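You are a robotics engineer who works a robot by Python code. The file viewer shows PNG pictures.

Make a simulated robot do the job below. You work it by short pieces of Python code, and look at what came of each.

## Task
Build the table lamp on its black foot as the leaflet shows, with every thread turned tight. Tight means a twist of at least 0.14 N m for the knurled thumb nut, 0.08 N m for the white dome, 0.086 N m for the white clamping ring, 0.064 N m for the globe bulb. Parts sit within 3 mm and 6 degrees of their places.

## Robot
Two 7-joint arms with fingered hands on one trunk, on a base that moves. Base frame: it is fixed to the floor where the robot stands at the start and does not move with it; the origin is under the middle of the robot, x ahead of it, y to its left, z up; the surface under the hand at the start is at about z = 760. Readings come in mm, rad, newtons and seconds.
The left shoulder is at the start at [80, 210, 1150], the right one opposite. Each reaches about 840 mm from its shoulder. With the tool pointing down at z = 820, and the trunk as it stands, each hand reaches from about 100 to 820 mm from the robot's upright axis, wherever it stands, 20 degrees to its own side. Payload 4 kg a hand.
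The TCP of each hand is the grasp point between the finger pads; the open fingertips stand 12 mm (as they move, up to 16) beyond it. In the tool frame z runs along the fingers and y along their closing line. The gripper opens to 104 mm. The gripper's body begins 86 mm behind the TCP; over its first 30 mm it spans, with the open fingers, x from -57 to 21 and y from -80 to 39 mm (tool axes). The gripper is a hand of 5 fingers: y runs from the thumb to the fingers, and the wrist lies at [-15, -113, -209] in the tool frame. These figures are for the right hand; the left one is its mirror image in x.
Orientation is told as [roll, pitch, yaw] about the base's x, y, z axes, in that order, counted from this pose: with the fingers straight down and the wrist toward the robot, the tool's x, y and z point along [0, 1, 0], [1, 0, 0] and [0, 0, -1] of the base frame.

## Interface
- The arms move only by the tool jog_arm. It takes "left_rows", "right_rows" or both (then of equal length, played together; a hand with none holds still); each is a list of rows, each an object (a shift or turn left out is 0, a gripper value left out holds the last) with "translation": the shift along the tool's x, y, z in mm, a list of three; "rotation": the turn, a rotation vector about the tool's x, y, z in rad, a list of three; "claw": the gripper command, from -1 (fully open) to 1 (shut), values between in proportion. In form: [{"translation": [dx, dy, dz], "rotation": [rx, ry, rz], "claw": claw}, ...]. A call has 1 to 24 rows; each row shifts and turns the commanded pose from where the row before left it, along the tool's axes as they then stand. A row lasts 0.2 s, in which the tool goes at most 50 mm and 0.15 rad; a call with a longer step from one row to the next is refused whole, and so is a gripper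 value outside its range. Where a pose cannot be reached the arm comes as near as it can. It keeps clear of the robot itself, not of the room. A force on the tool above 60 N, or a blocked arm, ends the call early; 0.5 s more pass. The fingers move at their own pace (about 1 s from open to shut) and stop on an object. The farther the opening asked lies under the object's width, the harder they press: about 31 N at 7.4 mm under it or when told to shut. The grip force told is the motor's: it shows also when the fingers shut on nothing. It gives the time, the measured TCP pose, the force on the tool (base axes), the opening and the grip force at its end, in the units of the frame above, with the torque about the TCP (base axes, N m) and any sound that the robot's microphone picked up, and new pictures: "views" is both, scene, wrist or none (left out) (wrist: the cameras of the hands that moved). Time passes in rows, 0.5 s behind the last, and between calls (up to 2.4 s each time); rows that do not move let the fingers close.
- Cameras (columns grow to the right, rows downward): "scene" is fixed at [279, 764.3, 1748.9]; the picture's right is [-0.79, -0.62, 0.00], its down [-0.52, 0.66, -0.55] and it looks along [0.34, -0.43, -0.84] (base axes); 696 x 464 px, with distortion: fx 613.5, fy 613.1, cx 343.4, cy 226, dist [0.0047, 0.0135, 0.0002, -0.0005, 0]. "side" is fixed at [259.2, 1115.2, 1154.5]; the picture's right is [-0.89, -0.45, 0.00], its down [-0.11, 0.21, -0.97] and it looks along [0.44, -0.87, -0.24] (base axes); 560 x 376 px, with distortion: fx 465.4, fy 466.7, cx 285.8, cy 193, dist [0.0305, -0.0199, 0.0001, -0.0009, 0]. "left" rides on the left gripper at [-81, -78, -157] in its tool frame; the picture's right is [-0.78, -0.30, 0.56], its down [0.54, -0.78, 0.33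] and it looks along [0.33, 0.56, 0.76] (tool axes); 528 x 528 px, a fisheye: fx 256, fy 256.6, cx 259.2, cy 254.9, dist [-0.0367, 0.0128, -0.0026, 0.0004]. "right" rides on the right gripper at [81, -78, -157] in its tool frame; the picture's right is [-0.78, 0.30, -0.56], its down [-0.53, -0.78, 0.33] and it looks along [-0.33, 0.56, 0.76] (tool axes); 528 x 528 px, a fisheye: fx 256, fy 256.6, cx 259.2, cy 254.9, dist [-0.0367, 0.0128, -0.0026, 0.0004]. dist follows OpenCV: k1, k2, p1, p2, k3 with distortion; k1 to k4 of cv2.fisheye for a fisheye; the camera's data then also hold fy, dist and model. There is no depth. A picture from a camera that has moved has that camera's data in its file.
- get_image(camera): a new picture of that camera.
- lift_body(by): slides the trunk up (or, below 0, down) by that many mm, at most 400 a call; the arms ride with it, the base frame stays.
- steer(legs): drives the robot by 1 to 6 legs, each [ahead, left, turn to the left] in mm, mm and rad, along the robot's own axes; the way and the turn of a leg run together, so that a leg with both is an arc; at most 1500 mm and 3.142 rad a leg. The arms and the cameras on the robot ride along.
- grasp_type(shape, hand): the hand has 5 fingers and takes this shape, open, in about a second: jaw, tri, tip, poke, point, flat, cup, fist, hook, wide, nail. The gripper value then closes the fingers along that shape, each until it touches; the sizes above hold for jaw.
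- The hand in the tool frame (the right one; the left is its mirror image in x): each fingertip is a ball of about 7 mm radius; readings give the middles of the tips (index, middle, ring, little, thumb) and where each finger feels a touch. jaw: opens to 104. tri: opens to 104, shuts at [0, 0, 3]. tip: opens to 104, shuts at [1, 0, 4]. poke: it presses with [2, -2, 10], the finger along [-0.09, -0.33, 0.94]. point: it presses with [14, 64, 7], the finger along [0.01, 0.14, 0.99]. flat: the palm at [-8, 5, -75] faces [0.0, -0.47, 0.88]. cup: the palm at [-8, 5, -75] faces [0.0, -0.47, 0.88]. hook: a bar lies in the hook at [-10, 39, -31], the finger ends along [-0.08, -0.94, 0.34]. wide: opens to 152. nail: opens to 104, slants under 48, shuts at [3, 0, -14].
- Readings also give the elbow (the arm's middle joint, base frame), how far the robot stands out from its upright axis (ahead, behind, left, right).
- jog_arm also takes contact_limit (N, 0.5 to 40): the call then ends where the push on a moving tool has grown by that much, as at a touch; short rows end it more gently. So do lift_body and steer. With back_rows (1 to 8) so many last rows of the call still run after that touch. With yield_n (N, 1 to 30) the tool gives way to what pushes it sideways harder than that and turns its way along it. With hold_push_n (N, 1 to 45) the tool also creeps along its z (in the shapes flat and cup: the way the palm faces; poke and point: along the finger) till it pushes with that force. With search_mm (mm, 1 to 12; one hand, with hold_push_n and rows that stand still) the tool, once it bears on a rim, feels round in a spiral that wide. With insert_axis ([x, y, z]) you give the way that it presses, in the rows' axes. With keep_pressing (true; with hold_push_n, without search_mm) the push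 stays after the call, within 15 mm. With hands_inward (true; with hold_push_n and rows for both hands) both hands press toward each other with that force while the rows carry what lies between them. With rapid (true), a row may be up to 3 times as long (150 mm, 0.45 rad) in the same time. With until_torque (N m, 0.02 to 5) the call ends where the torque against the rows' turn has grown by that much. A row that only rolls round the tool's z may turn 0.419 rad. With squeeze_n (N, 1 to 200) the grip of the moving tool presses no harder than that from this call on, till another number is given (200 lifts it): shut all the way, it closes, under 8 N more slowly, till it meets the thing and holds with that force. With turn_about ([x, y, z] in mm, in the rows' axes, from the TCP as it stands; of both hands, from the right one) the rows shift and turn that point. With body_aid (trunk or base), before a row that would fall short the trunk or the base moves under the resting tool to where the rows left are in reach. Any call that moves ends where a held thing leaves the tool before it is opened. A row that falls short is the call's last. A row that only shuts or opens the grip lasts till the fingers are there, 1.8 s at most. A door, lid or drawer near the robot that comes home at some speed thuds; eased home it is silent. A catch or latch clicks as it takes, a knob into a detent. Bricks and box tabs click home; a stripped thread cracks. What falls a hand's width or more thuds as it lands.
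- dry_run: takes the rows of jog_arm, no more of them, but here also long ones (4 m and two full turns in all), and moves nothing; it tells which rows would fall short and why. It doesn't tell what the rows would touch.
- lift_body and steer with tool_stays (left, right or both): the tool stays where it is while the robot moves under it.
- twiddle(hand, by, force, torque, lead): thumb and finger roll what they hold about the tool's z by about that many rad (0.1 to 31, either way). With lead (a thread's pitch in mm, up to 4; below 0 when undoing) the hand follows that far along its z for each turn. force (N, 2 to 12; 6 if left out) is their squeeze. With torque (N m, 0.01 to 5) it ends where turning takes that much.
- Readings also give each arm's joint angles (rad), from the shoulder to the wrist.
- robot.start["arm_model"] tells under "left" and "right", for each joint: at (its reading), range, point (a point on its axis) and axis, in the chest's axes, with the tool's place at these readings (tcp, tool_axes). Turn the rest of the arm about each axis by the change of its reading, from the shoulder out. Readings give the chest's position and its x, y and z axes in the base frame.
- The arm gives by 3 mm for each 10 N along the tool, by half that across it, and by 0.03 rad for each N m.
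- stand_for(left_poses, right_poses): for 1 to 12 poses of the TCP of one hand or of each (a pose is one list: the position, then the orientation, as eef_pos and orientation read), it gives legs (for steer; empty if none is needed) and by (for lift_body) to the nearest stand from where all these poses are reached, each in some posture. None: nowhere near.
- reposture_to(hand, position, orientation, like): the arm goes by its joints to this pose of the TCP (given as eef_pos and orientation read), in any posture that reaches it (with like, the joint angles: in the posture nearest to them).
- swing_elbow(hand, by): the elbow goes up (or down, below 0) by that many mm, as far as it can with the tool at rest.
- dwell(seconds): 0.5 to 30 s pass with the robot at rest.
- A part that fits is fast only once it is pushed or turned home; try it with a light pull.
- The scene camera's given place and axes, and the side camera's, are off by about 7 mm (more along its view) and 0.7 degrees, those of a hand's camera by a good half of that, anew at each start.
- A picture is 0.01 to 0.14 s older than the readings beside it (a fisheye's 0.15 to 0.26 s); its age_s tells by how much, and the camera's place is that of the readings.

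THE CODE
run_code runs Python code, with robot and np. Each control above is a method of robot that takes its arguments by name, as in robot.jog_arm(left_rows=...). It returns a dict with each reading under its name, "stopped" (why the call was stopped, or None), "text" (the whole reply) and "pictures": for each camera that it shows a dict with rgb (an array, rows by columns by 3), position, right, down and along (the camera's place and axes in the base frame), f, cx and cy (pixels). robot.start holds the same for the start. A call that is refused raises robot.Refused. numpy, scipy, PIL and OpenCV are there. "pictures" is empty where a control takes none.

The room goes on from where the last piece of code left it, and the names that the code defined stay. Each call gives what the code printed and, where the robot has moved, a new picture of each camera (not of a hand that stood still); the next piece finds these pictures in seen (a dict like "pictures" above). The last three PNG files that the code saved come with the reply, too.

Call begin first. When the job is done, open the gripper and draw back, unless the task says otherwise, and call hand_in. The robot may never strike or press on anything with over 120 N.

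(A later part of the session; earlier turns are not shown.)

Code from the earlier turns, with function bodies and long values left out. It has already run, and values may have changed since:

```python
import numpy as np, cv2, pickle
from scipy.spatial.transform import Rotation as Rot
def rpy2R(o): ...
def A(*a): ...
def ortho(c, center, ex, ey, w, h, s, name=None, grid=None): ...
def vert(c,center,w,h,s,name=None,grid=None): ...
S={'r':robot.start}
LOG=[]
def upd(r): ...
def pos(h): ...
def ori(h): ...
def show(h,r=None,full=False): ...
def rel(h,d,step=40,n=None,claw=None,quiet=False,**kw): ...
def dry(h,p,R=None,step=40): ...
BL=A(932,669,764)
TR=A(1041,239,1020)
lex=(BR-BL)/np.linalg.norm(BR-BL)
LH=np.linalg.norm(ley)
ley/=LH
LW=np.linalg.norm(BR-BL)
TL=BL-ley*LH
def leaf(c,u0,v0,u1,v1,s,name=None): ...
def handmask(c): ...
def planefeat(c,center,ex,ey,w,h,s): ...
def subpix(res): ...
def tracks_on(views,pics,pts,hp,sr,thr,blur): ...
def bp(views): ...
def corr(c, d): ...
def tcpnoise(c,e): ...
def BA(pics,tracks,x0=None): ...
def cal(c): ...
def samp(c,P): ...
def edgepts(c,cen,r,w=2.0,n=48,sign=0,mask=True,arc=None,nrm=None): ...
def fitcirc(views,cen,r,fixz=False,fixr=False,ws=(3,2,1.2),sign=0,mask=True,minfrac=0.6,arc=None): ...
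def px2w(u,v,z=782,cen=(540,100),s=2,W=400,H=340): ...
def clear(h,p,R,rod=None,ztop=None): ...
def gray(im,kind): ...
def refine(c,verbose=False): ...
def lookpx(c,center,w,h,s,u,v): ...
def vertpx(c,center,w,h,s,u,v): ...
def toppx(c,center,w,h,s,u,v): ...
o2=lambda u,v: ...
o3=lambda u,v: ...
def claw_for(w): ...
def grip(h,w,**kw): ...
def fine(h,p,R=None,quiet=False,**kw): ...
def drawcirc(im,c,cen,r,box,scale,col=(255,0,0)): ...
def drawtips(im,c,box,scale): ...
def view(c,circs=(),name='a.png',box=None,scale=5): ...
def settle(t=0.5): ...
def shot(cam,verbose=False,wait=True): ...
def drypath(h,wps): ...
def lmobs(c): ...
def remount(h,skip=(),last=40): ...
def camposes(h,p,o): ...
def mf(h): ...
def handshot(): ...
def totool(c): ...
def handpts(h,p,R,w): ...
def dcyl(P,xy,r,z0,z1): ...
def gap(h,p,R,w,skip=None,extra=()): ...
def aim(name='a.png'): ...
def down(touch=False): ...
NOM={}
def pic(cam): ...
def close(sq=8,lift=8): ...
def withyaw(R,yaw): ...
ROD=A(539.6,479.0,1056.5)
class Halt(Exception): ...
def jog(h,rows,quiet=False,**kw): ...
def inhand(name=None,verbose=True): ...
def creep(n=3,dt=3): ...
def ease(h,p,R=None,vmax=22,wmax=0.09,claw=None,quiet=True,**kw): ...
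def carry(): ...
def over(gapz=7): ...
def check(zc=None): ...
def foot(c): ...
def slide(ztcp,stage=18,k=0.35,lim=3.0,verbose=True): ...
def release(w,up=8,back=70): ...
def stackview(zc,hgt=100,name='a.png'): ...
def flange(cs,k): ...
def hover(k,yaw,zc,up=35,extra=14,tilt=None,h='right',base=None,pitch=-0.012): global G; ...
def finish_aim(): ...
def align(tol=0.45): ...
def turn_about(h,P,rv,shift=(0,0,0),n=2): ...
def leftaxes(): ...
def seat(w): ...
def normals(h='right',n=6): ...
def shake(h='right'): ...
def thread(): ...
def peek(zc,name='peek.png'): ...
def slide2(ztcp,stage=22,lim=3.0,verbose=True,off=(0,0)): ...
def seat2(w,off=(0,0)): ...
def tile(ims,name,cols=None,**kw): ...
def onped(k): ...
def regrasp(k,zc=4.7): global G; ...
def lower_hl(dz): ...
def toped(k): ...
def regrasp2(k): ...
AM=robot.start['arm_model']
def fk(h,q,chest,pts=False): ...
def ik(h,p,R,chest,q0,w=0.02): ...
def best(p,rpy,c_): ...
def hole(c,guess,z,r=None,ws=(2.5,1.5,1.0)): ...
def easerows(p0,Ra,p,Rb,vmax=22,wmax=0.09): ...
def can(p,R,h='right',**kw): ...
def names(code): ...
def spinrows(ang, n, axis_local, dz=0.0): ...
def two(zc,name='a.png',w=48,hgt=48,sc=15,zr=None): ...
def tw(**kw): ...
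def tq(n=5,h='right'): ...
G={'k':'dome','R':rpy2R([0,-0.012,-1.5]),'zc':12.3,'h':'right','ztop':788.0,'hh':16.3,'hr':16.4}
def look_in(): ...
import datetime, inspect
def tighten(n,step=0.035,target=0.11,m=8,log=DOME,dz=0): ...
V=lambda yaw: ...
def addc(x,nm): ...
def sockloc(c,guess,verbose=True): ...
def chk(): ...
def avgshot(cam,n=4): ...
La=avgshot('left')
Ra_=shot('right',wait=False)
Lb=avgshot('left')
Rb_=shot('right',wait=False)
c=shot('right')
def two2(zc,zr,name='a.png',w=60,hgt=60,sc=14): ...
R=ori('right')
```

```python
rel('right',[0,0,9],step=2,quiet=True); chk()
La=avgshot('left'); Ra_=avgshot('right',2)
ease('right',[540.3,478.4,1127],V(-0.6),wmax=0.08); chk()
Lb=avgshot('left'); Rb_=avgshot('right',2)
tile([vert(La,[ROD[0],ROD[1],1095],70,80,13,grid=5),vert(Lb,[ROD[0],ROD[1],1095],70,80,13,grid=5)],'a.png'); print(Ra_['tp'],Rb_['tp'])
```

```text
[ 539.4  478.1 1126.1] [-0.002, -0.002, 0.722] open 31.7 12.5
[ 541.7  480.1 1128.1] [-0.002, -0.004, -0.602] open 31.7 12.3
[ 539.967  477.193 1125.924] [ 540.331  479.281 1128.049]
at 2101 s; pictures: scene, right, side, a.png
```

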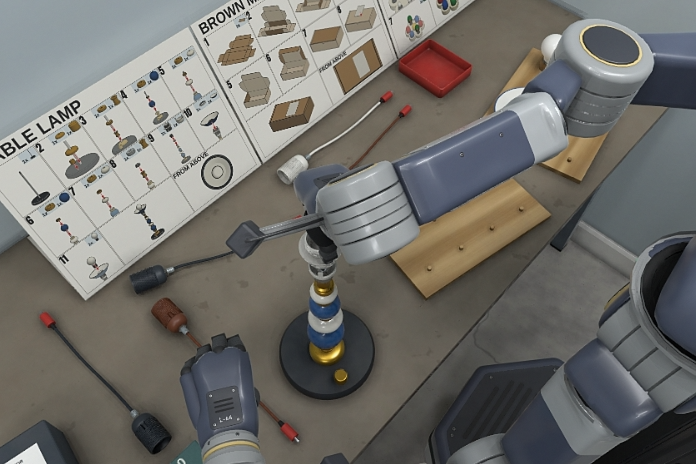

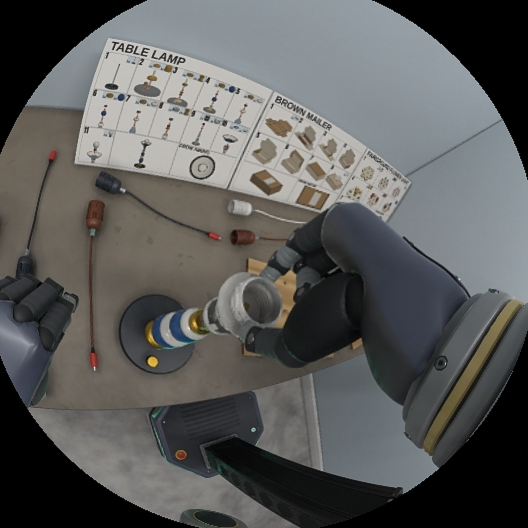

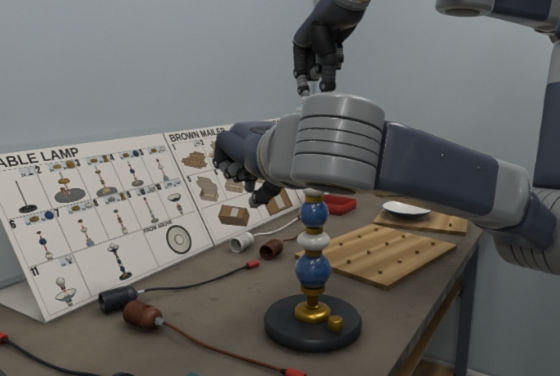

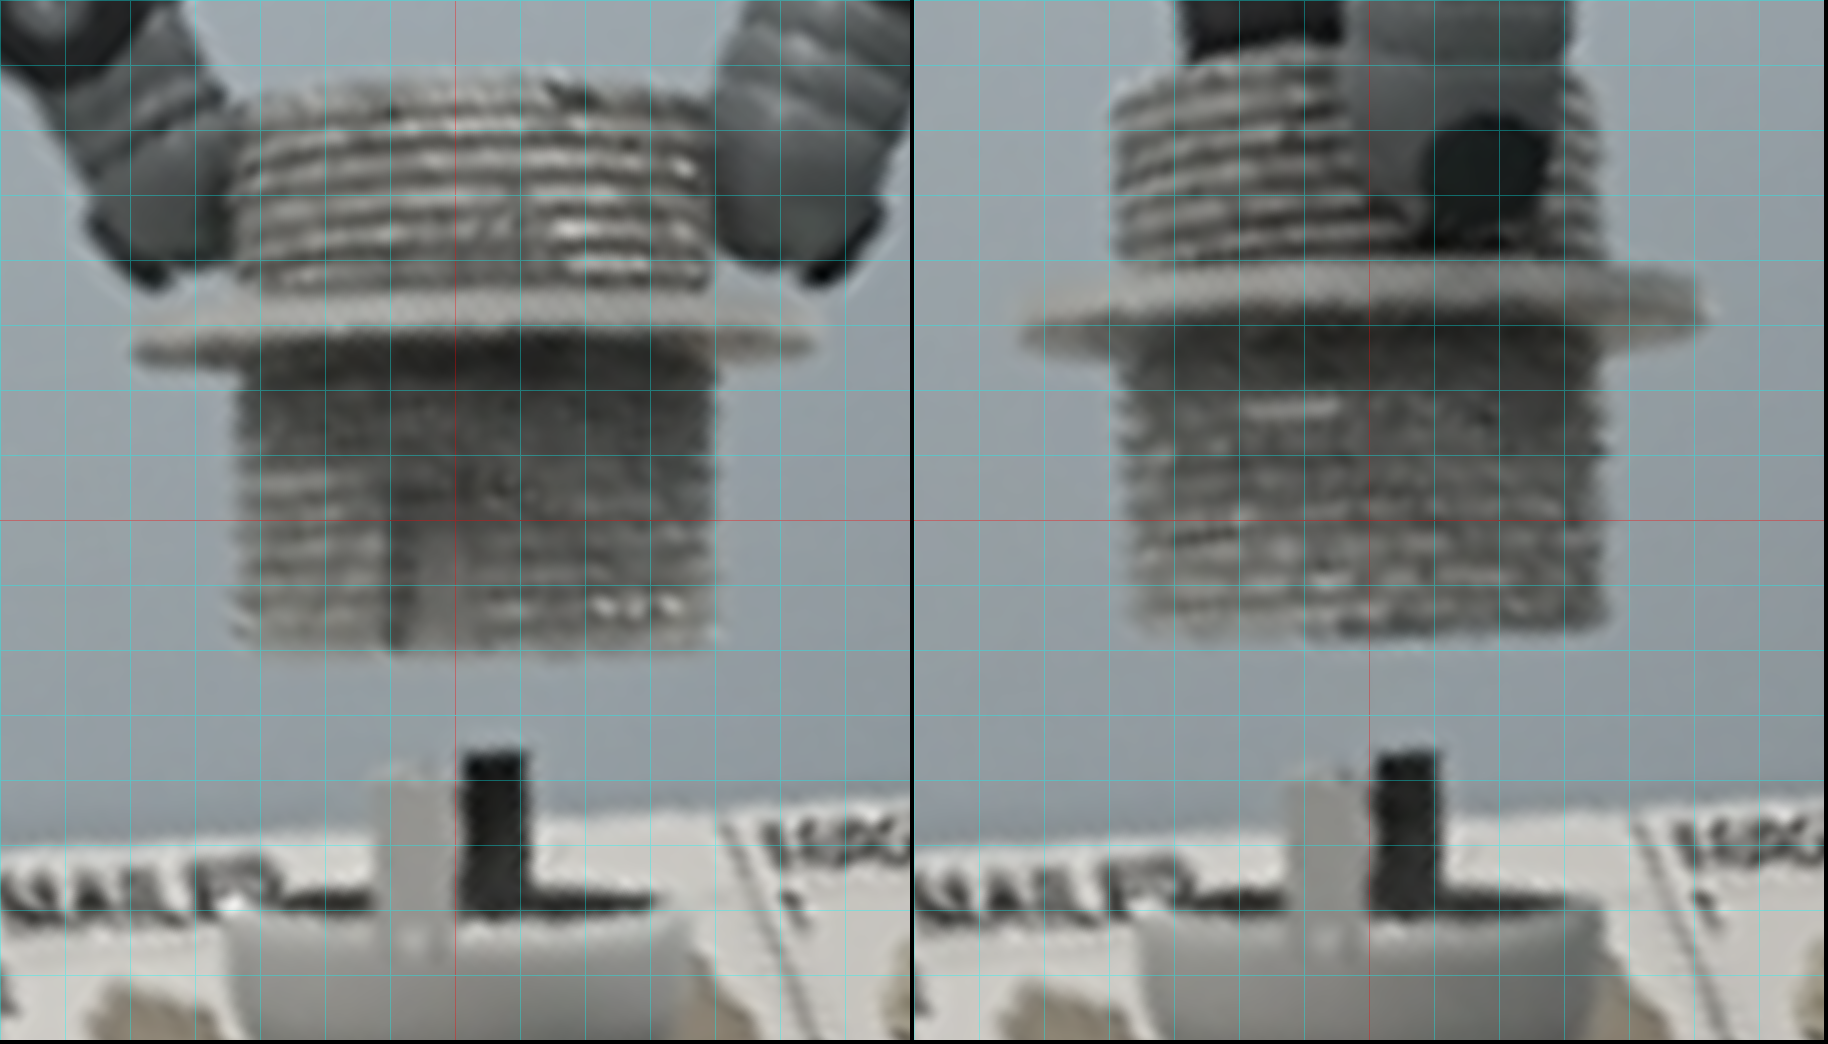

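```python
from scipy.ndimage import gaussian_filter, gaussian_filter1d
def rightdir(c,P=None):
    P=ROD if P is None else P
    d=A(P[0],P[1])-np.array(c['position'])[:2]; d/=np.linalg.norm(d); return A(d[1],-d[0],0)
def sockaxis(c,zb,verbose=True):
    # zb: guess of socket bottom height
    s=10; zc=zb+21; im=np.asarray(vert(c,[ROD[0],ROD[1],zc],70,50,s)).astype(float)
    g=im.mean(2); br=im[...,2]-im[...,0]; out=[]
    for z0,z1 in ((2,7),(7,12),(12,17)):
        a,b=int((25-(zb+z1-zc))*s),int((25-(zb+z0-zc))*s); e=[]
        pr=gaussian_filter1d(g[a:b].mean(0),3); d=np.gradient(pr)
        for lo,hi,sg in ((110,230,-1),(470,590,1)):
            w=np.maximum(sg*d[lo:hi],0); w=np.maximum(w-0.4*w.max(),0); e.append(((np.arange(lo,hi)+0.5)@w/w.sum()-350)/s)
        out.append((zb+(z0+z1)/2,np.mean(e),e[1]-e[0]))
    out=np.array(out); k=np.polyfit(out[:,0]-zb,out[:,1],1)
    if verbose: print(out.round(2).tolist(),'bottom',k[1].round(2),'slope',k[0].round(3))
    return k
def tabs(c):
    s=10; im=np.asarray(vert(c,[ROD[0],ROD[1],1073],30,6,s)).astype(float); br=gaussian_filter1d((im[...,2]-im[...,0])[15:45].mean(0),2); g=gaussian_filter1d(im.mean(2)[15:45].mean(0),2)
    d=np.gradient(g); w=np.maximum(d[180:230],0); w=np.maximum(w-0.4*w.max(),0); r=((np.arange(180,230)+0.5)@w/w.sum()-150)/s
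    w=np.maximum(-d[130:180],0); w=np.maximum(w-0.4*w.max(),0); l=((np.arange(130,180)+0.5)@w/w.sum()-150)/s
    return l,r
for c,r in ((La,Ra_),(Lb,Rb_)):
    sockaxis(c,r['tp'][2]-40.5); print('far tab',np.round(tabs(c),2),'tcp along right',((r['tp']-ROD)@rightdir(c)).round(2),'right in tool',(r['tR'].T@rightdir(c)).round(3))
```

```text
[[1089.92, 0.79, 34.25], [1094.92, 1.53, 36.25], [1099.92, 1.5, 36.5]] bottom 0.6 slope 0.071
far tab [0.51 5.67] tcp along right 0.93 right in tool [-0.007 -1.    -0.003]
[[1092.05, -0.18, 36.08], [1097.05, -0.57, 36.17], [1102.05, -0.43, 36.59]] bottom -0.16 slope -0.025
far tab [0.31 5.55] tcp along right -0.73 right in tool [-0.971 -0.238  0.001]
at 2101 s; pictures: none, as the robot has not moved
```

```python
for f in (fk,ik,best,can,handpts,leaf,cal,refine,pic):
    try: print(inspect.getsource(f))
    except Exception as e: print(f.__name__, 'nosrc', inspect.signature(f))
show('left'); print(S['r']['left_joint angles'],S['r']['left_elbow'], S['r']['right_elbow']); print({k:v for k,v in S['r'].items() if 'chest' in k})
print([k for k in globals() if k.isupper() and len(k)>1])
```

```text
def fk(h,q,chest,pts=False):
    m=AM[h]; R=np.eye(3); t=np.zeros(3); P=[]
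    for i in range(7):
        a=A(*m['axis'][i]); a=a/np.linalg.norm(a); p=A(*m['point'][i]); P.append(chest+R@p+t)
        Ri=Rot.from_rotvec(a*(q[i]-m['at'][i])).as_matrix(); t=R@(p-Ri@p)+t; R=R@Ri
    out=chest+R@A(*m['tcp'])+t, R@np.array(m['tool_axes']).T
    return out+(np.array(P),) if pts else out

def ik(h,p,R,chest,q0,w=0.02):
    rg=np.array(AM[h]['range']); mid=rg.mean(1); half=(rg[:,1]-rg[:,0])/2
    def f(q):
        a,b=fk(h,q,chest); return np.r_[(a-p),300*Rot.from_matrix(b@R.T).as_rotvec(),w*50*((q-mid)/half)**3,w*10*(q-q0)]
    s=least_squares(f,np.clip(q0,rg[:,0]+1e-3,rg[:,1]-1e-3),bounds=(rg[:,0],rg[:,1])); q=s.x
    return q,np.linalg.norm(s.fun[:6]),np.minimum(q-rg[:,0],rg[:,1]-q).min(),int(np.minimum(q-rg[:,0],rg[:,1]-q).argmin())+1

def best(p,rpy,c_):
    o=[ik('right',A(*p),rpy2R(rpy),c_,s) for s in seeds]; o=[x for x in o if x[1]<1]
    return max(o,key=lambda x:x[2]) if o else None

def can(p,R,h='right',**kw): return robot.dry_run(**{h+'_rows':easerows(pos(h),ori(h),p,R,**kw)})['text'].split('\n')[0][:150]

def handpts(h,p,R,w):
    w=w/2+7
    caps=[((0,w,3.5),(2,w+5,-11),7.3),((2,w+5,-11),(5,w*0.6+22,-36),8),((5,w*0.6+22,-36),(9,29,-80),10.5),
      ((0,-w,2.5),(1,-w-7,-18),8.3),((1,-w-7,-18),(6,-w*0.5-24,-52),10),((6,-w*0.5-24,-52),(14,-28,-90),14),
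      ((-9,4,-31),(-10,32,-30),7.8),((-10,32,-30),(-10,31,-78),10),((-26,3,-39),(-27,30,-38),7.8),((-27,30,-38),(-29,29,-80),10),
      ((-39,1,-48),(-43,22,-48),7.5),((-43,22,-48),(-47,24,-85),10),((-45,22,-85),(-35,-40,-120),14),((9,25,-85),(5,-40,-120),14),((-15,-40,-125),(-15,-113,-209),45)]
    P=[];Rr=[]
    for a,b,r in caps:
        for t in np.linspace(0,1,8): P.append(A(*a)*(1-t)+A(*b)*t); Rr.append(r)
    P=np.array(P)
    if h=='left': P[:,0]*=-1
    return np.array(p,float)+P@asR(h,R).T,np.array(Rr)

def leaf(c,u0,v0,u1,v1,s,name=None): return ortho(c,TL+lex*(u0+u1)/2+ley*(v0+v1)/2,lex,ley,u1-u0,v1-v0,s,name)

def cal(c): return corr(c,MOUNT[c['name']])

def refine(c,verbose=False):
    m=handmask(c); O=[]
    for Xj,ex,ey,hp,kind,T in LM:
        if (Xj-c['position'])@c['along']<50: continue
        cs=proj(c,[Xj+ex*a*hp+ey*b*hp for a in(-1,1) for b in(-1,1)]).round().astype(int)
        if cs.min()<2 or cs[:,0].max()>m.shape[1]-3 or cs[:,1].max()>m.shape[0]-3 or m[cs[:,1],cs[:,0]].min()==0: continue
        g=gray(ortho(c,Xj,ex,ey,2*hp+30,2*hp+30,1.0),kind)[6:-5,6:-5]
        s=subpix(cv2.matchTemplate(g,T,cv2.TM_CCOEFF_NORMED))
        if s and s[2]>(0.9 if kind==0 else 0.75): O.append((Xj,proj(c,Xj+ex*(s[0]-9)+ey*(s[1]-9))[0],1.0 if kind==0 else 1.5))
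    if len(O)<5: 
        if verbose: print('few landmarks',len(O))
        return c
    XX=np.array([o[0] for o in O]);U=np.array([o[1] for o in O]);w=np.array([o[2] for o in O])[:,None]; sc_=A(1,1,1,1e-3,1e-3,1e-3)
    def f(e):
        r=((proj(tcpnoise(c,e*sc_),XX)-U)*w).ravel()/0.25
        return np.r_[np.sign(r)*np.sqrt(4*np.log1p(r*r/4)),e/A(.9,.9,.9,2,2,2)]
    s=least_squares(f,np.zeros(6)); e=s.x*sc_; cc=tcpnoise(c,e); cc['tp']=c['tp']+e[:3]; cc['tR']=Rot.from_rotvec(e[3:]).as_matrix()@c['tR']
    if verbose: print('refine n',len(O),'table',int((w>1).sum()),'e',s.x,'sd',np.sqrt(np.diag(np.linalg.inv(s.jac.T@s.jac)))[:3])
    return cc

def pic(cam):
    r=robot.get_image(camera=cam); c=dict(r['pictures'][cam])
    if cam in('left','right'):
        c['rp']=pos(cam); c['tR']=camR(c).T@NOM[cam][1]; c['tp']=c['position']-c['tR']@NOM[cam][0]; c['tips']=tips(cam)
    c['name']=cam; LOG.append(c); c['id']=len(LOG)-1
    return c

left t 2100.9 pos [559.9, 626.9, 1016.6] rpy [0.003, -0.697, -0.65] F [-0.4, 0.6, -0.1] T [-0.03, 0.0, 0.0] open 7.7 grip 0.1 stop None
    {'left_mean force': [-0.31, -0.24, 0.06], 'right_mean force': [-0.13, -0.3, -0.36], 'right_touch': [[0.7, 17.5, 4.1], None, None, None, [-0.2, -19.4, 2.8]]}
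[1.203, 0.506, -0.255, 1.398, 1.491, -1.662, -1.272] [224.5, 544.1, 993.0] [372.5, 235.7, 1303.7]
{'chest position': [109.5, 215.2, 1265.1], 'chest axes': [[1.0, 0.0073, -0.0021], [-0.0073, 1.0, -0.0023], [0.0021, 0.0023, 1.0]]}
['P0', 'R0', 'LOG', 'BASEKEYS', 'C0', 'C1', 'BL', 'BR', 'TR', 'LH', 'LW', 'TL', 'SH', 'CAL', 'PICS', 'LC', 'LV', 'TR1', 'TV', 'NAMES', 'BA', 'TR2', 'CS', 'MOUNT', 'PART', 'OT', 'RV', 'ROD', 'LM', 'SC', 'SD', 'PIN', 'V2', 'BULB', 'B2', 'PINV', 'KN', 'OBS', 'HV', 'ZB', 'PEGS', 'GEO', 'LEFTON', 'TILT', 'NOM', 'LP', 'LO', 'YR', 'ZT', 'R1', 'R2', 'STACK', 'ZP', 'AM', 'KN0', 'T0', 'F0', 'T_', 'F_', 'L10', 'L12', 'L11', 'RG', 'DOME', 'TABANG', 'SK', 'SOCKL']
at 2101 s; pictures: none, as the robot has not moved
```

```python
print('leaflet TL',TL,'TR',TR,'BL',BL,lex,ley,LW,LH)
chest=np.array(S['r']['chest position']); qL=np.array(S['r']['left_joint angles'])
pc,Rc=NOM['left']; print(pc,Rc)
def leftpose(az,dist,zc,tz,roll,ox,oy):
    Pc=A(ROD[0]+dist*np.cos(az),ROD[1]+dist*np.sin(az),zc); al=A(ROD[0],ROD[1],tz)-Pc; al/=np.linalg.norm(al)
    rt=np.cross(al,A(0,0,1)); rt/=np.linalg.norm(rt); dn=np.cross(al,rt); Rcam=np.c_[rt,dn,al]@Rot.from_rotvec([0,0,roll]).as_matrix()@Rot.from_rotvec([ox,oy,0]).as_matrix()
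    R=Rcam@Rc; return Pc-R@pc,R,Pc
# check convention with the present pose
c=La; print(np.c_[c['right'],c['down'],c['along']]@Rc-ori('left'))
```

```text
leaflet TL [1076.958  656.516 1020.   ] TR [1041.  239. 1020.] BL [932. 669. 764.] [-0.086 -0.996  0.   ] [-0.492  0.042 -0.869] 419.5473751556551 294.4567261454921
[ -81.753  -78.806 -158.178] [[-0.776 -0.295  0.557]
 [ 0.534 -0.777  0.332]
 [ 0.335  0.555  0.761]]
[[ 0.004 -0.    -0.004]
 [-0.003 -0.006  0.001]
 [ 0.002 -0.004 -0.003]]
at 2101 s; pictures: none, as the robot has not moved
```

```python
rng=np.random.default_rng(0); res=[]
import time; t0=time.time()
rgL=np.array(AM['left']['range'])
for it in range(500):
    az=np.radians(rng.uniform(25,60)); dist=rng.uniform(220,290); roll=rng.uniform(-np.pi,np.pi); ox,oy=rng.uniform(-0.55,0.55,2)
    if np.hypot(ox,oy)>0.65: continue
    p,R,Pc=leftpose(az,dist,1088,1085,roll,ox,oy)
    P,Rr=handpts('left',p,R,8); cl=(np.linalg.norm(P[:,:2]-ROD[:2],axis=1)-Rr).min()
    if cl<95 or (P[:,2]-Rr).min()<860: continue
    wr=p+R@A(15,-113,-209)
    if np.linalg.norm(wr-(chest+A(80,210,0)))>650: continue
    q,e,mg,j=ik('left',p,R,chest,qL)
    if e<1 and mg>0.1:
        _,_,JP=fk('left',q,chest,True); seg=np.array([JP[3]*(1-t)+JP[5]*t for t in np.linspace(0,1,10)]); ca=np.linalg.norm(seg[:,:2]-ROD[:2],axis=1).min()-50
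        res.append((round(np.degrees(az)),round(dist),round(np.hypot(ox,oy),2),round(mg,2),round(cl),round(ca),round(np.abs(q-qL).max(),2),p.round(),R,q.round(2),JP[3].round(),wr.round()))
    if time.time()-t0>50: break
print(it,len(res))
for r_ in sorted(res,key=lambda t:t[0])[:25]: print(r_[:8],r_[9],r_[10],r_[11])
```

```text
499 0
at 2101 s; pictures: none, as the robot has not moved
```

```python
res=[]; t0=time.time(); cnt=np.zeros(5,int)
sh=chest+A(80,210,0); print(sh, fk('left',qL,chest,True)[2].round())
for it in range(3000):
    az=np.radians(rng.uniform(180,225)); dist=rng.uniform(190,290); roll=rng.uniform(-np.pi,np.pi); ox,oy=rng.uniform(-0.75,0.75,2)
    if np.hypot(ox,oy)>0.8: continue
    p,R,Pc=leftpose(az,dist,1088,1085,roll,ox,oy); cnt[0]+=1
    P,Rr=handpts('left',p,R,8); cl=(np.linalg.norm(P[:,:2]-ROD[:2],axis=1)-Rr).min()
    if cl<90 or (P[:,2]-Rr).min()<840: continue
    ray=np.array([Pc+(A(ROD[0],ROD[1],1085)-Pc)*t for t in np.linspace(0.15,1,20)]); 
    if ((np.linalg.norm(P[:,None]-ray[None],axis=2)-Rr[:,None])/np.linspace(0.15,1,20)[None]).min()<40: continue
    wr=p+R@A(15,-113,-209); cnt[1]+=1
    if not 230<np.linalg.norm(wr-sh)<650: continue
    q,e,mg,j=ik('left',p,R,chest,qL); cnt[2]+=1
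    if e<1 and mg>0.05:
        _,_,JP=fk('left',q,chest,True); seg=np.array([JP[3]*(1-t)+JP[5]*t for t in np.linspace(0,1,10)]); ca=np.linalg.norm(seg[:,:2]-ROD[:2],axis=1).min()-50
        res.append((round(np.degrees(az)),round(dist),round(np.hypot(ox,oy),2),round(mg,2),round(cl),round(ca),round(np.abs(q-qL).max(),2),p.round(),R,q.round(2),JP[3].round(),wr.round()))
    if time.time()-t0>50: break
print(it,len(res),cnt)
for r_ in sorted(res,key=lambda t:-t[0])[:25]: print(r_[:8],r_[9],r_[10],r_[11])
```

```text
[ 189.5  425.2 1265.1] [[ 187.  423. 1336.]
 [ 187.  423. 1266.]
 [ 203.  464. 1187.]
 [ 229.  545.  994.]
 [ 281.  613. 1043.]
 [ 396.  769. 1107.]
 [ 450.  727. 1091.]]
1757 161 [1493  445  229    0    0]
(225, 278, np.float64(0.52), np.float64(0.26), 109, 269, np.float64(3.42), array([ 452.,  388., 1210.])) [-0.84  0.21 -0.17  1.93 -1.93 -1.75 -1.3 ] [220. 393. 968.] [ 343.  185. 1148.]
(225, 277, np.float64(0.74), np.float64(0.12), 169, 286, np.float64(1.53), array([ 533.,  260., 1126.])) [ 1.13 -1.03 -0.95  1.67  2.61 -0.91 -1.12] [  62.  192. 1120.] [ 337.  211. 1000.]
(225, 243, np.float64(0.76), np.float64(0.36), 96, 240, np.float64(2.71), array([ 473.,  370., 1239.])) [-1.5   1.42  2.2   1.66  2.45 -1.51 -0.41] [ 191.  125. 1231.] [ 427.  213. 1066.]
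(224, 260, np.float64(0.47), np.float64(0.19), 104, 261, np.float64(2.74), array([ 522.,  348., 1169.])) [-1.53  1.42  2.37  1.65  2.32 -1.31 -0.69] [ 185.  124. 1235.] [ 390.  207. 1031.]
(224, 272, np.float64(0.69), np.float64(0.2), 113, 253, np.float64(3.69), array([ 421.,  394., 1234.])) [-0.78  0.22 -0.12  1.81 -2.2  -1.81 -1.49] [223. 393. 969.] [ 384.  189. 1119.]
(224, 256, np.float64(0.57), np.float64(0.09), 101, 254, np.float64(3.46), array([ 390.,  471., 1175.])) [-1.05  0.2   0.22  2.1  -1.97 -1.92 -0.92] [205. 385. 968.] [ 353.  236. 1183.]
(224, 201, np.float64(0.73), np.float64(0.68), 113, 249, np.float64(2.53), array([ 578.,  336., 1020.])) [ 0.84 -0.48 -1.25  1.82  1.54  0.87  0.57] [  78.  330. 1001.] [ 362.  239. 1043.]
(224, 273, np.float64(0.6), np.float64(0.38), 109, 272, np.float64(3.29), array([ 462.,  382., 1212.])) [-0.55  0.14 -0.56  2.1  -1.8  -1.63 -1.04] [214. 420. 966.] [ 305.  211. 1162.]
(223, 223, np.float64(0.63), np.float64(0.56), 139, 246, np.float64(2.85), array([ 569.,  334., 1117.])) [-0.11  0.11 -0.81  1.88 -1.36 -1.45 -1.87] [210. 436. 966.] [ 364.  214. 1098.]
(223, 276, np.float64(0.42), np.float64(0.29), 101, 260, np.float64(2.68), array([ 515.,  368., 1111.])) [-0.79  0.19 -0.14  2.13 -1.19 -1.71 -1.29] [216. 399. 967.] [ 336.  230. 1185.]
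(222, 276, np.float64(0.69), np.float64(0.27), 96, 234, np.float64(2.69), array([ 432.,  393., 1225.])) [-1.48  1.44  2.27  1.69  2.59 -1.61 -0.61] [ 198.  124. 1240.] [ 417.  223. 1059.]
(222, 285, np.float64(0.25), np.float64(0.19), 92, 269, np.float64(3.23), array([ 475.,  391., 1163.])) [-0.95  0.2  -0.    1.89 -1.74 -1.81 -1.56] [212. 390. 968.] [ 357.  187. 1135.]
(222, 269, np.float64(0.68), np.float64(0.47), 118, 310, np.float64(2.87), array([449., 379., 948.])) [ 0.25 -0.69 -0.8   1.94  1.42  1.21 -0.17] [ -10.  388. 1042.] [ 259.  255. 1020.]
(222, 278, np.float64(0.54), np.float64(0.15), 111, 274, np.float64(3.48), array([ 404.,  436., 1200.])) [-0.88  0.16 -0.14  2.1  -1.99 -1.86 -1.04] [207. 405. 966.] [ 319.  215. 1171.]
(222, 194, np.float64(0.44), np.float64(0.55), 90, 218, np.float64(2.88), array([ 585.,  385., 1110.])) [-0.03  0.13 -0.75  1.81 -1.39 -1.46 -1.95] [212. 437. 966.] [ 402.  236. 1084.]
(222, 255, np.float64(0.73), np.float64(0.28), 112, 210, np.float64(2.05), array([ 534.,  350., 1040.])) [-0.4   0.2  -0.28  2.19 -0.56 -1.73 -1.25] [227. 413. 968.] [ 370.  282. 1198.]
(222, 244, np.float64(0.7), np.float64(0.35), 112, 274, np.float64(3.7), array([ 388.,  474., 1199.])) [ 0.8  -0.35 -1.59  2.21 -2.21 -1.5  -0.43] [102. 364. 984.] [ 310.  251. 1169.]
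(221, 277, np.float64(0.41), np.float64(0.07), 118, 270, np.float64(1.59), array([ 521.,  328., 1122.])) [ 1.23 -1.08 -0.89  1.69  2.74 -1.01 -1.27] [  82.  174. 1136.] [345. 225. 999.]
(221, 277, np.float64(0.43), np.float64(0.3), 131, 269, np.float64(3.0), array([ 519.,  336., 1119.])) [-0.63  0.13 -0.41  1.84 -1.51 -1.71 -1.86] [209. 418. 966.] [ 340.  182. 1097.]
(221, 255, np.float64(0.67), np.float64(0.07), 93, 228, np.float64(1.59), array([ 432.,  474., 1154.])) [ 1.33 -1.08 -0.48  2.    2.67 -1.32 -2.46] [ 113.  160. 1141.] [ 288.  361. 1002.]
(221, 274, np.float64(0.64), np.float64(0.37), 110, 224, np.float64(3.46), array([ 351.,  491., 1100.])) [ 1.24 -0.72 -1.66  2.2  -1.97 -1.61 -0.8 ] [ 104.  245. 1038.] [ 358.  274. 1198.]
(221, 232, np.float64(0.78), np.float64(0.17), 108, 234, np.float64(2.32), array([535., 359., 999.])) [-0.7   0.18 -0.08  1.92 -0.83 -1.83 -1.94] [216. 402. 967.] [ 392.  226. 1135.]
(220, 238, np.float64(0.53), np.float64(0.11), 102, 248, np.float64(1.55), array([ 548.,  329., 1046.])) [ 1.17 -1.05 -0.75  1.81  2.48 -0.64 -1.25] [  71.  183. 1127.] [322. 276. 991.]
(219, 272, np.float64(0.42), np.float64(0.21), 93, 267, np.float64(3.33), array([ 433.,  435., 1191.])) [-0.77  0.14 -0.21  2.1  -1.84 -1.8  -1.2 ] [206. 412. 966.] [ 327.  223. 1166.]
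(219, 236, np.float64(0.75), np.float64(0.07), 146, 272, np.float64(1.58), array([ 545.,  286., 1062.])) [ 1.06 -1.08 -0.83  1.85  2.46 -0.49 -0.87] [  42.  195. 1135.] [ 314.  251. 1017.]
at 2101 s; pictures: none, as the robot has not moved
```

```python
ease('right',[539.6,478.8,1124],V(0.712),wmax=0.08); chk()
c=avgshot('right',3)
ids=[i for i in range(len(LOG)-60,len(LOG)) if LOG[i]['name']=='right' and LOG[i]['tp'][2]>1110 and LOG[i]['tp'][1]>450]
print([(i,LOG[i]['tp'].round(1).tolist()) for i in ids])
def handplane(c,z,w=70,s=10,grid=5,cen=(0,0)):
    return ortho(c,c['tp']+c['tR']@A(cen[0],cen[1],z),c['tR'][:,0],c['tR'][:,1],w,w,s,grid=grid)
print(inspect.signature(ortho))
a,b=cal(LOG[ids[0]]),cal(LOG[ids[-1]])
tile([handplane(a,-2.3),handplane(b,-2.3),handplane(a,15),handplane(b,15)],'a.png',cols=2);
```

```text
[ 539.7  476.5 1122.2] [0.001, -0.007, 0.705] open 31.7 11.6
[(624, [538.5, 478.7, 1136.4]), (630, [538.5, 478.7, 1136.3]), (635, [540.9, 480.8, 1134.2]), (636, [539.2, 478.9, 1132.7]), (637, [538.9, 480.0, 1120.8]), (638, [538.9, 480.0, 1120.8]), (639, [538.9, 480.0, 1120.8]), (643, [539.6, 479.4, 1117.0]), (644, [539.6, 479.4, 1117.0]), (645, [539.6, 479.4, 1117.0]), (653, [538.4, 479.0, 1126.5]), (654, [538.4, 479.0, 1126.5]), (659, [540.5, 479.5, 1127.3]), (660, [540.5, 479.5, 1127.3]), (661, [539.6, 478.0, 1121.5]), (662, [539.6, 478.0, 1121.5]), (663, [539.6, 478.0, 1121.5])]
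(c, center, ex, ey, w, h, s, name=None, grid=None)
at 2107 s; pictures: scene, right, side, a.png
```

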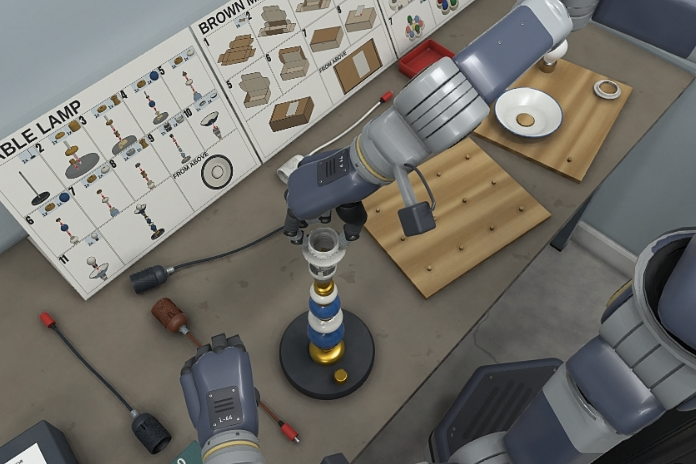

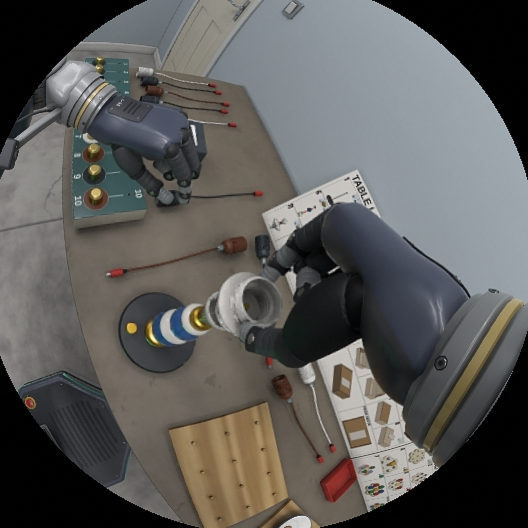

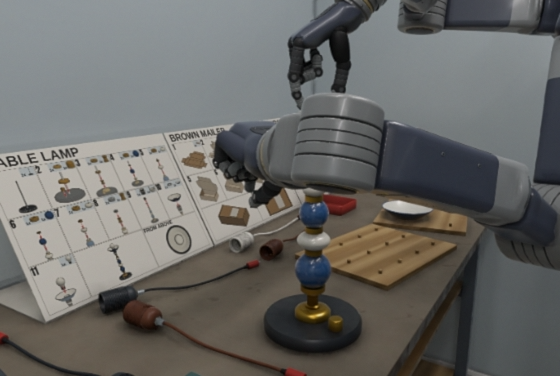

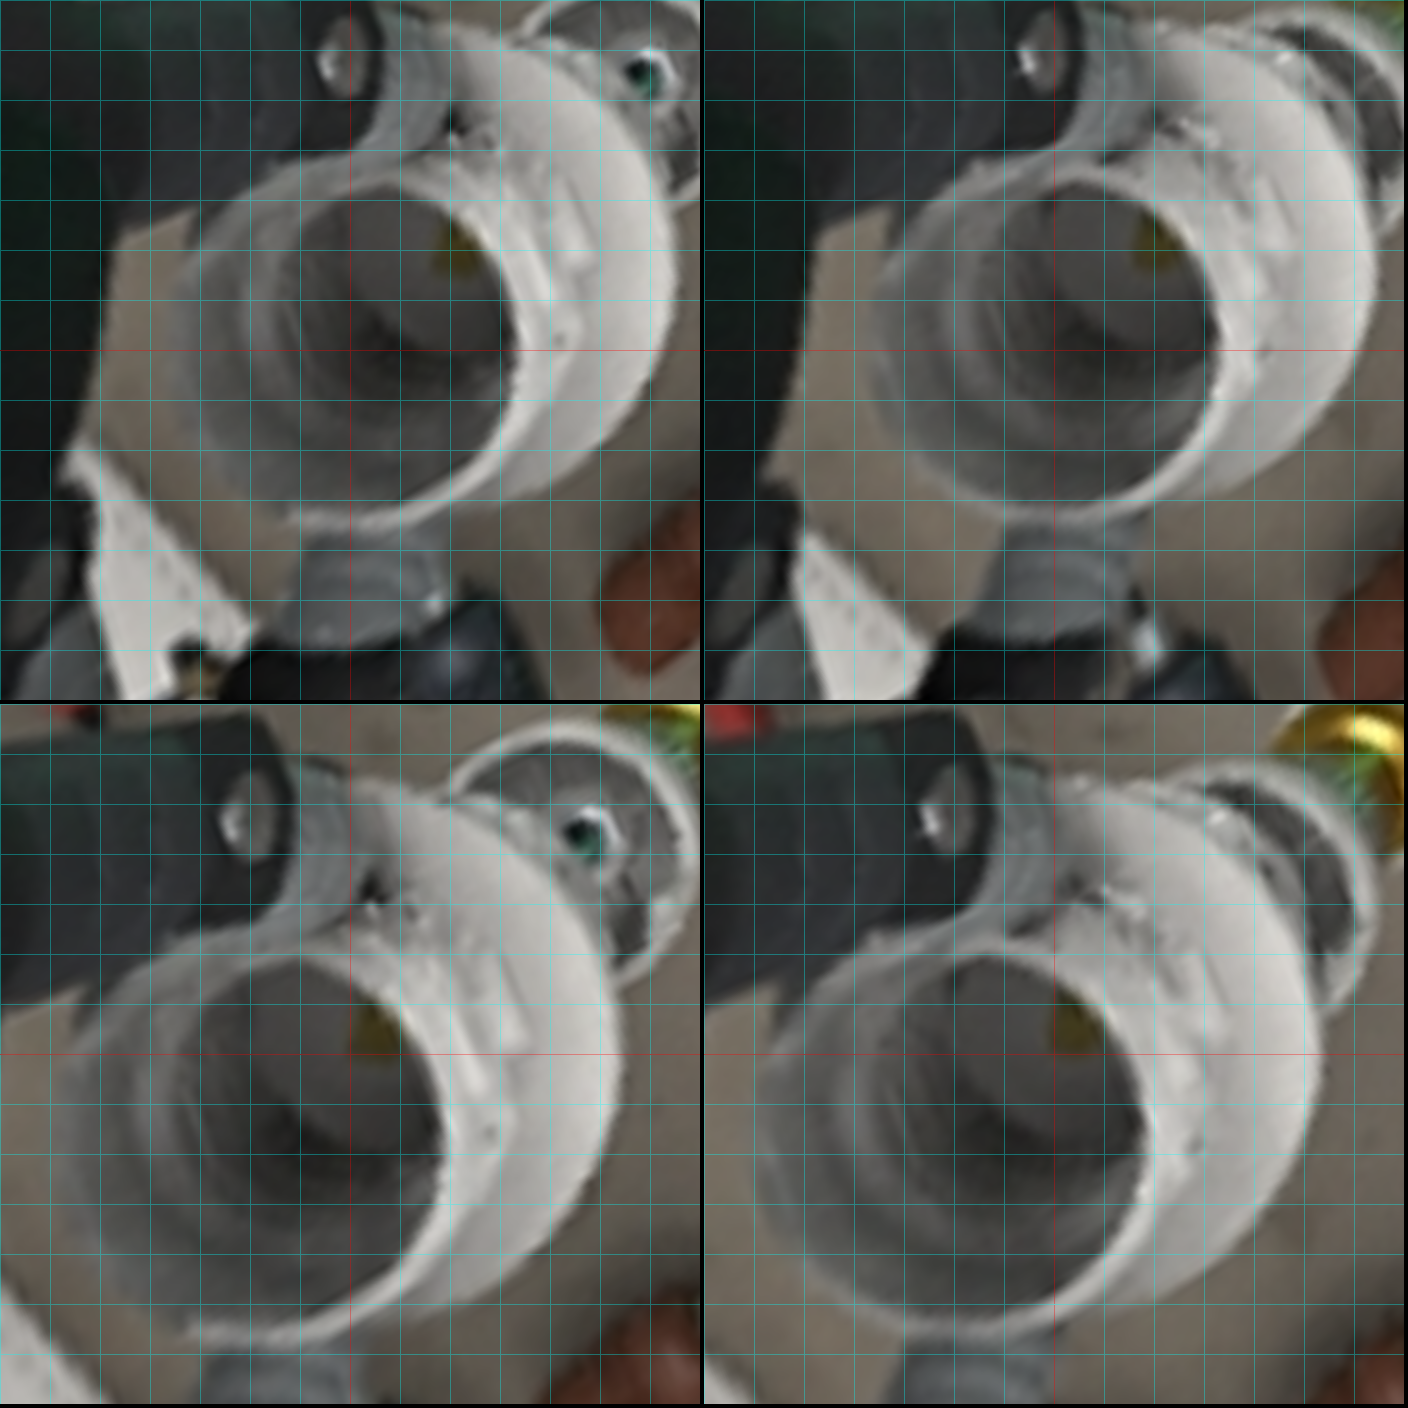

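```python
RS=lambda yaw: rpy2R([-0.002,-0.003,yaw])@Rot.from_rotvec([-0.010,0.022,0]).as_matrix()
def edge1(pr,lo,hi,sg,sm=2.5):
    d=np.gradient(gaussian_filter1d(pr,sm)); w=np.maximum(sg*d[lo:hi],0); w=np.maximum(w-0.5*w.max(),0); return (np.arange(lo,hi)+0.5)@w/w.sum()
def sockoff(name='a.png',n=3):
    cr=avgshot('right',n); cl=avgshot('left',n); G['c']=cr; G['l']=cl; s=10
    zf=cr['tp'][2]-15.5
    im=np.asarray(vert(cr,[ROD[0],ROD[1],zf],70,20,s)).astype(float).mean(2)
    fl=min(edge1(im[a:a+20].mean(0),30,130,1) for a in range(40,150,10))/s-35+27.4
    im=np.asarray(vert(cr,[ROD[0],ROD[1],1057],70,20,s)).astype(float).mean(2)
    dm=[( edge1(im[a:a+20].mean(0),140,215,1)/s-35, edge1(im[a:a+20].mean(0),500,580,-1)/s-35) for a in (80,110,140)]
    dm=np.array(dm)
    im=np.asarray(vert(cl,[ROD[0],ROD[1],zf-8],70,8,s)).astype(float).mean(2)[10:70].mean(0)
    sl=(edge1(im,120,220,-1)/s-35, edge1(im,490,590,1)/s-35); tb=tabs(cl)
    oR=fl-dm.mean(); oL=np.mean(sl)-(np.mean(tb)-2.93)
    d=np.linalg.solve(np.array([rightdir(cr)[:2],rightdir(cl)[:2]]),[oR,oL])
    print('R: flange',round(fl,2),'dome',dm.mean(1).round(2),'w',(dm[:,1]-dm[:,0]).round(1),'| L: sock',np.round(np.mean(sl),2),'w',round(sl[1]-sl[0],1),'tab',np.round(np.mean(tb),2),'| off',round(oR,2),round(oL,2),'world',d.round(2),'tp',cr['tp'].round(2),'F',S['r']['right_mean force'])
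    if name: tile([vert(cr,[ROD[0],ROD[1],1072],64,90,9.33,grid=5),vert(cl,[ROD[0],ROD[1],1080],60,60,14,grid=5)],name)
    return d
R=RS(0.712); c=shot('right'); p=A(539.6,478.3,1079)-R@A(-1.0,-1.0,40.5); print(p)
ease('right',pos('right')+p-c['tp'],R,vmax=3); chk(); d=sockoff()
```

```text
[ 539.834  478.753 1119.521]
[ 538.2  479.  1120.6] [0.017, -0.014, 0.717] open 31.7 12.4
R: flange 0.19 dome [ 0.09 -0.09  0.19] w [37.3 37.  37.4] | L: sock 0.83 w 37.0 tab 3.02 | off 0.12 0.74 world [-0.93 -0.07] tp [ 538.35  479.12 1119.06] F [-0.04, 0.03, -0.29]
at 2109 s; pictures: scene, side, a.png
```

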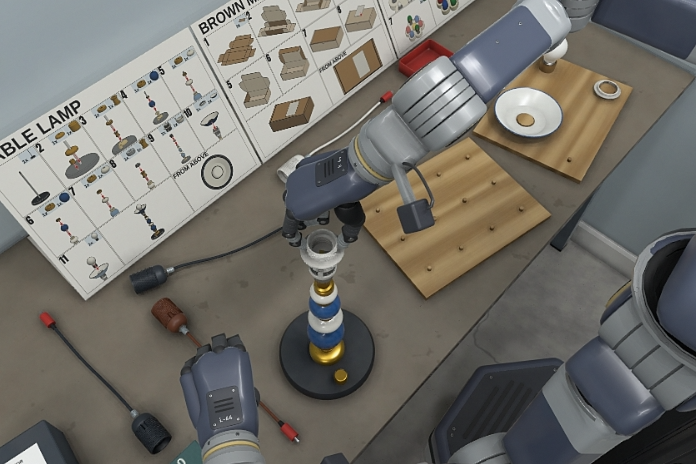

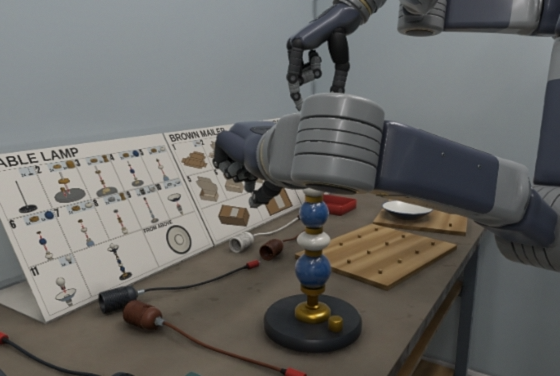

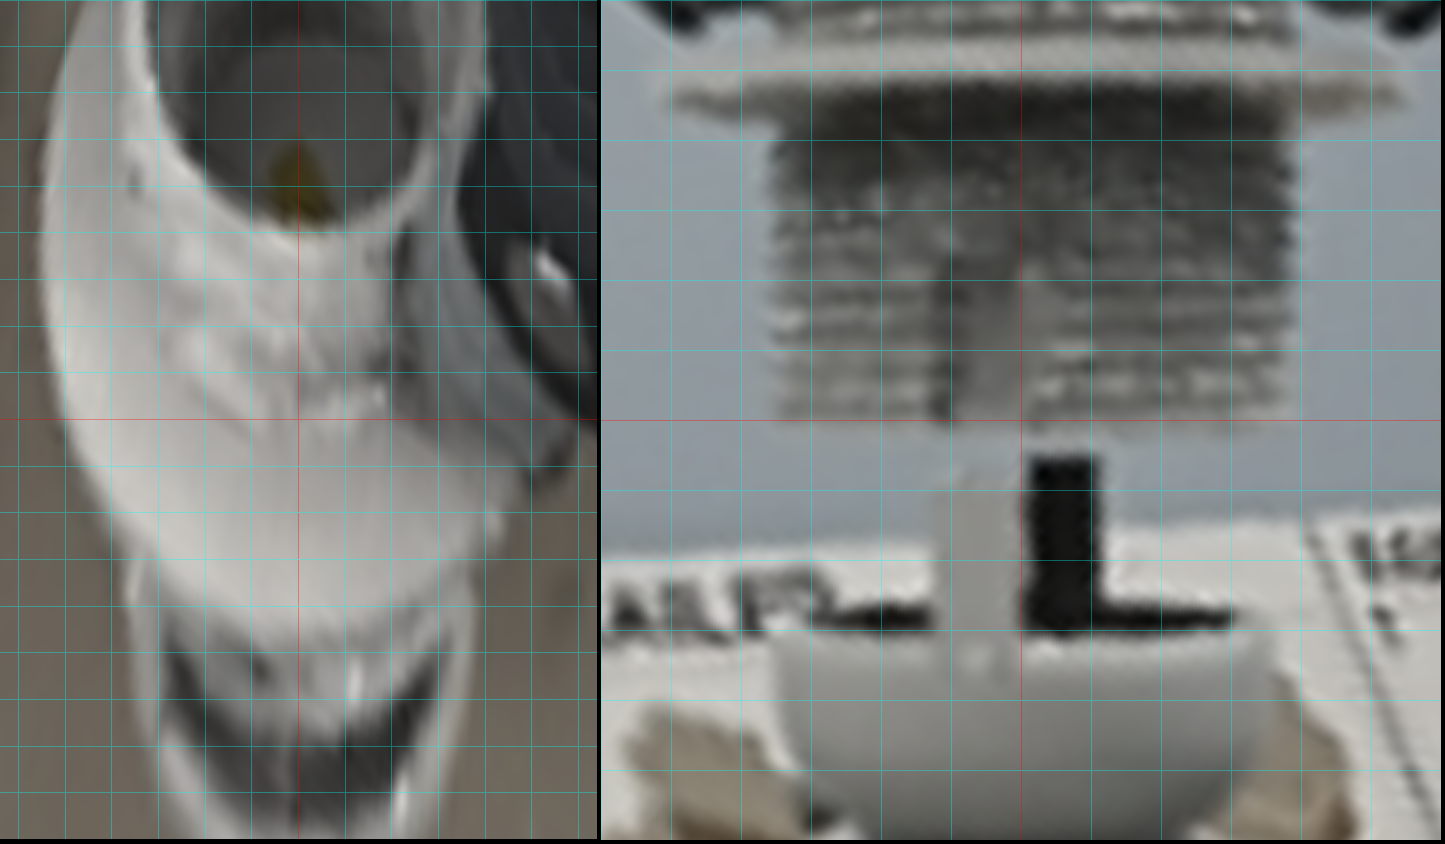

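```python
for i in range(4):
    dz=max(-1.0,1117.9-G['c']['tp'][2]); dz=min(dz,0.3)
    rel('right',[-d[0]*0.85,-d[1]*0.85,dz],n=2,quiet=True); d=sockoff()
    if np.linalg.norm(d)<0.35 and G['c']['tp'][2]<1118.6: break
```

```text
R: flange 0.28 dome [-0.53 -0.62 -0.29] w [34.3 34.1 34.2] | L: sock 0.11 w 36.4 tab 3.08 | off 0.76 -0.04 world [ 0.76 -0.8 ] tp [ 539.95  479.15 1119.46] F [-0.02, 0.47, -0.15]
R: flange -1.61 dome [-1.53 -1.3  -1.16] w [36.4 35.9 36.3] | L: sock 0.43 w 36.4 tab 3.14 | off -0.28 0.22 world [-0.59  0.32] tp [ 539.46  480.98 1117.9 ] F [-0.16, 0.1, -0.49]
R: flange -0.09 dome [-0.72 -0.83 -0.2 ] w [35.  34.3 35.4] | L: sock -0.39 w 36.6 tab 3.02 | off 0.5 -0.48 world [ 1.15 -0.57] tp [ 539.82  479.53 1117.64] F [0.03, -0.01, -0.16]
R: flange -1.49 dome [-1.67 -1.74 -1.49] w [36.6 34.1 33.4] | L: sock 0.04 w 36.6 tab 3.1 | off 0.14 -0.13 world [ 0.32 -0.16] tp [ 538.96  480.8  1117.63] F [-0.21, 0.12, -0.18]
at 2116 s; pictures: scene, side, a.png
```

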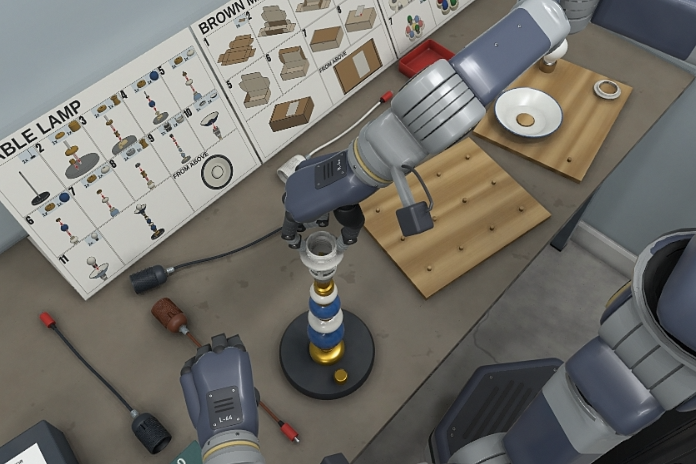

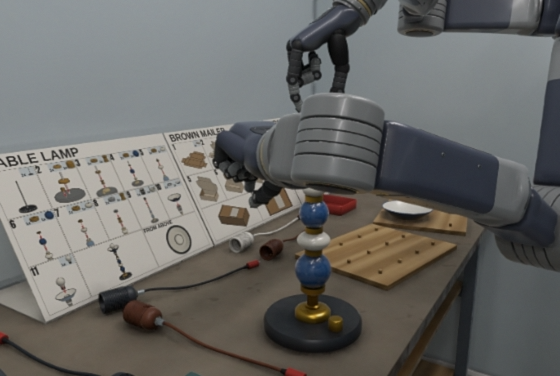

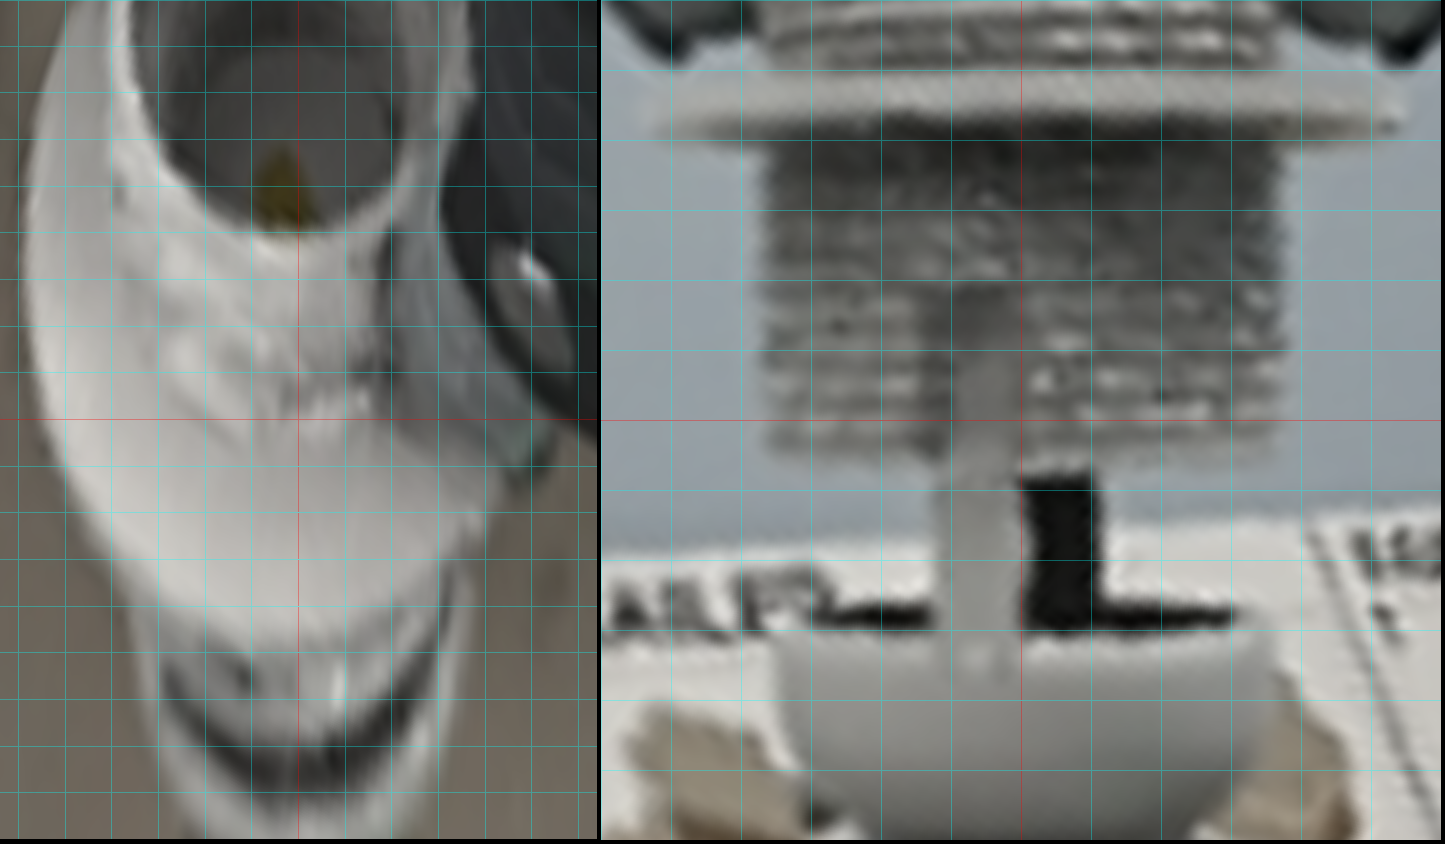

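```python
r=upd(robot.lift_body(by=-3,contact_limit=2.5)); show('right',r); print(mf('right'))
d=sockoff()
```

```text
right t 2116.7 pos [538.5, 481.0, 1118.6] rpy [0.025, -0.011, 0.713] F [0.8, 0.5, 0.6] T [0.01, 0.0, -0.02] open 31.8 grip 12.2 stop the force on the tool changed by as much as was asked; the commanded pose is now the measured one
    {'right_touch': [[-0.3, 18.3, 2.8], None, None, None, [-0.9, -20.8, 3.3]]}
[ 0.26 -0.5   0.07]
R: flange -1.66 dome [-0.75 -1.69 -1.52] w [39.5 35.1 33.6] | L: sock 0.41 w 36.8 tab 3.29 | off -0.34 0.05 world [-0.41  0.37] tp [ 538.24  480.98 1117.37] F [0.31, 0.33, -0.09]
at 2118 s; pictures: scene, side, a.png
```

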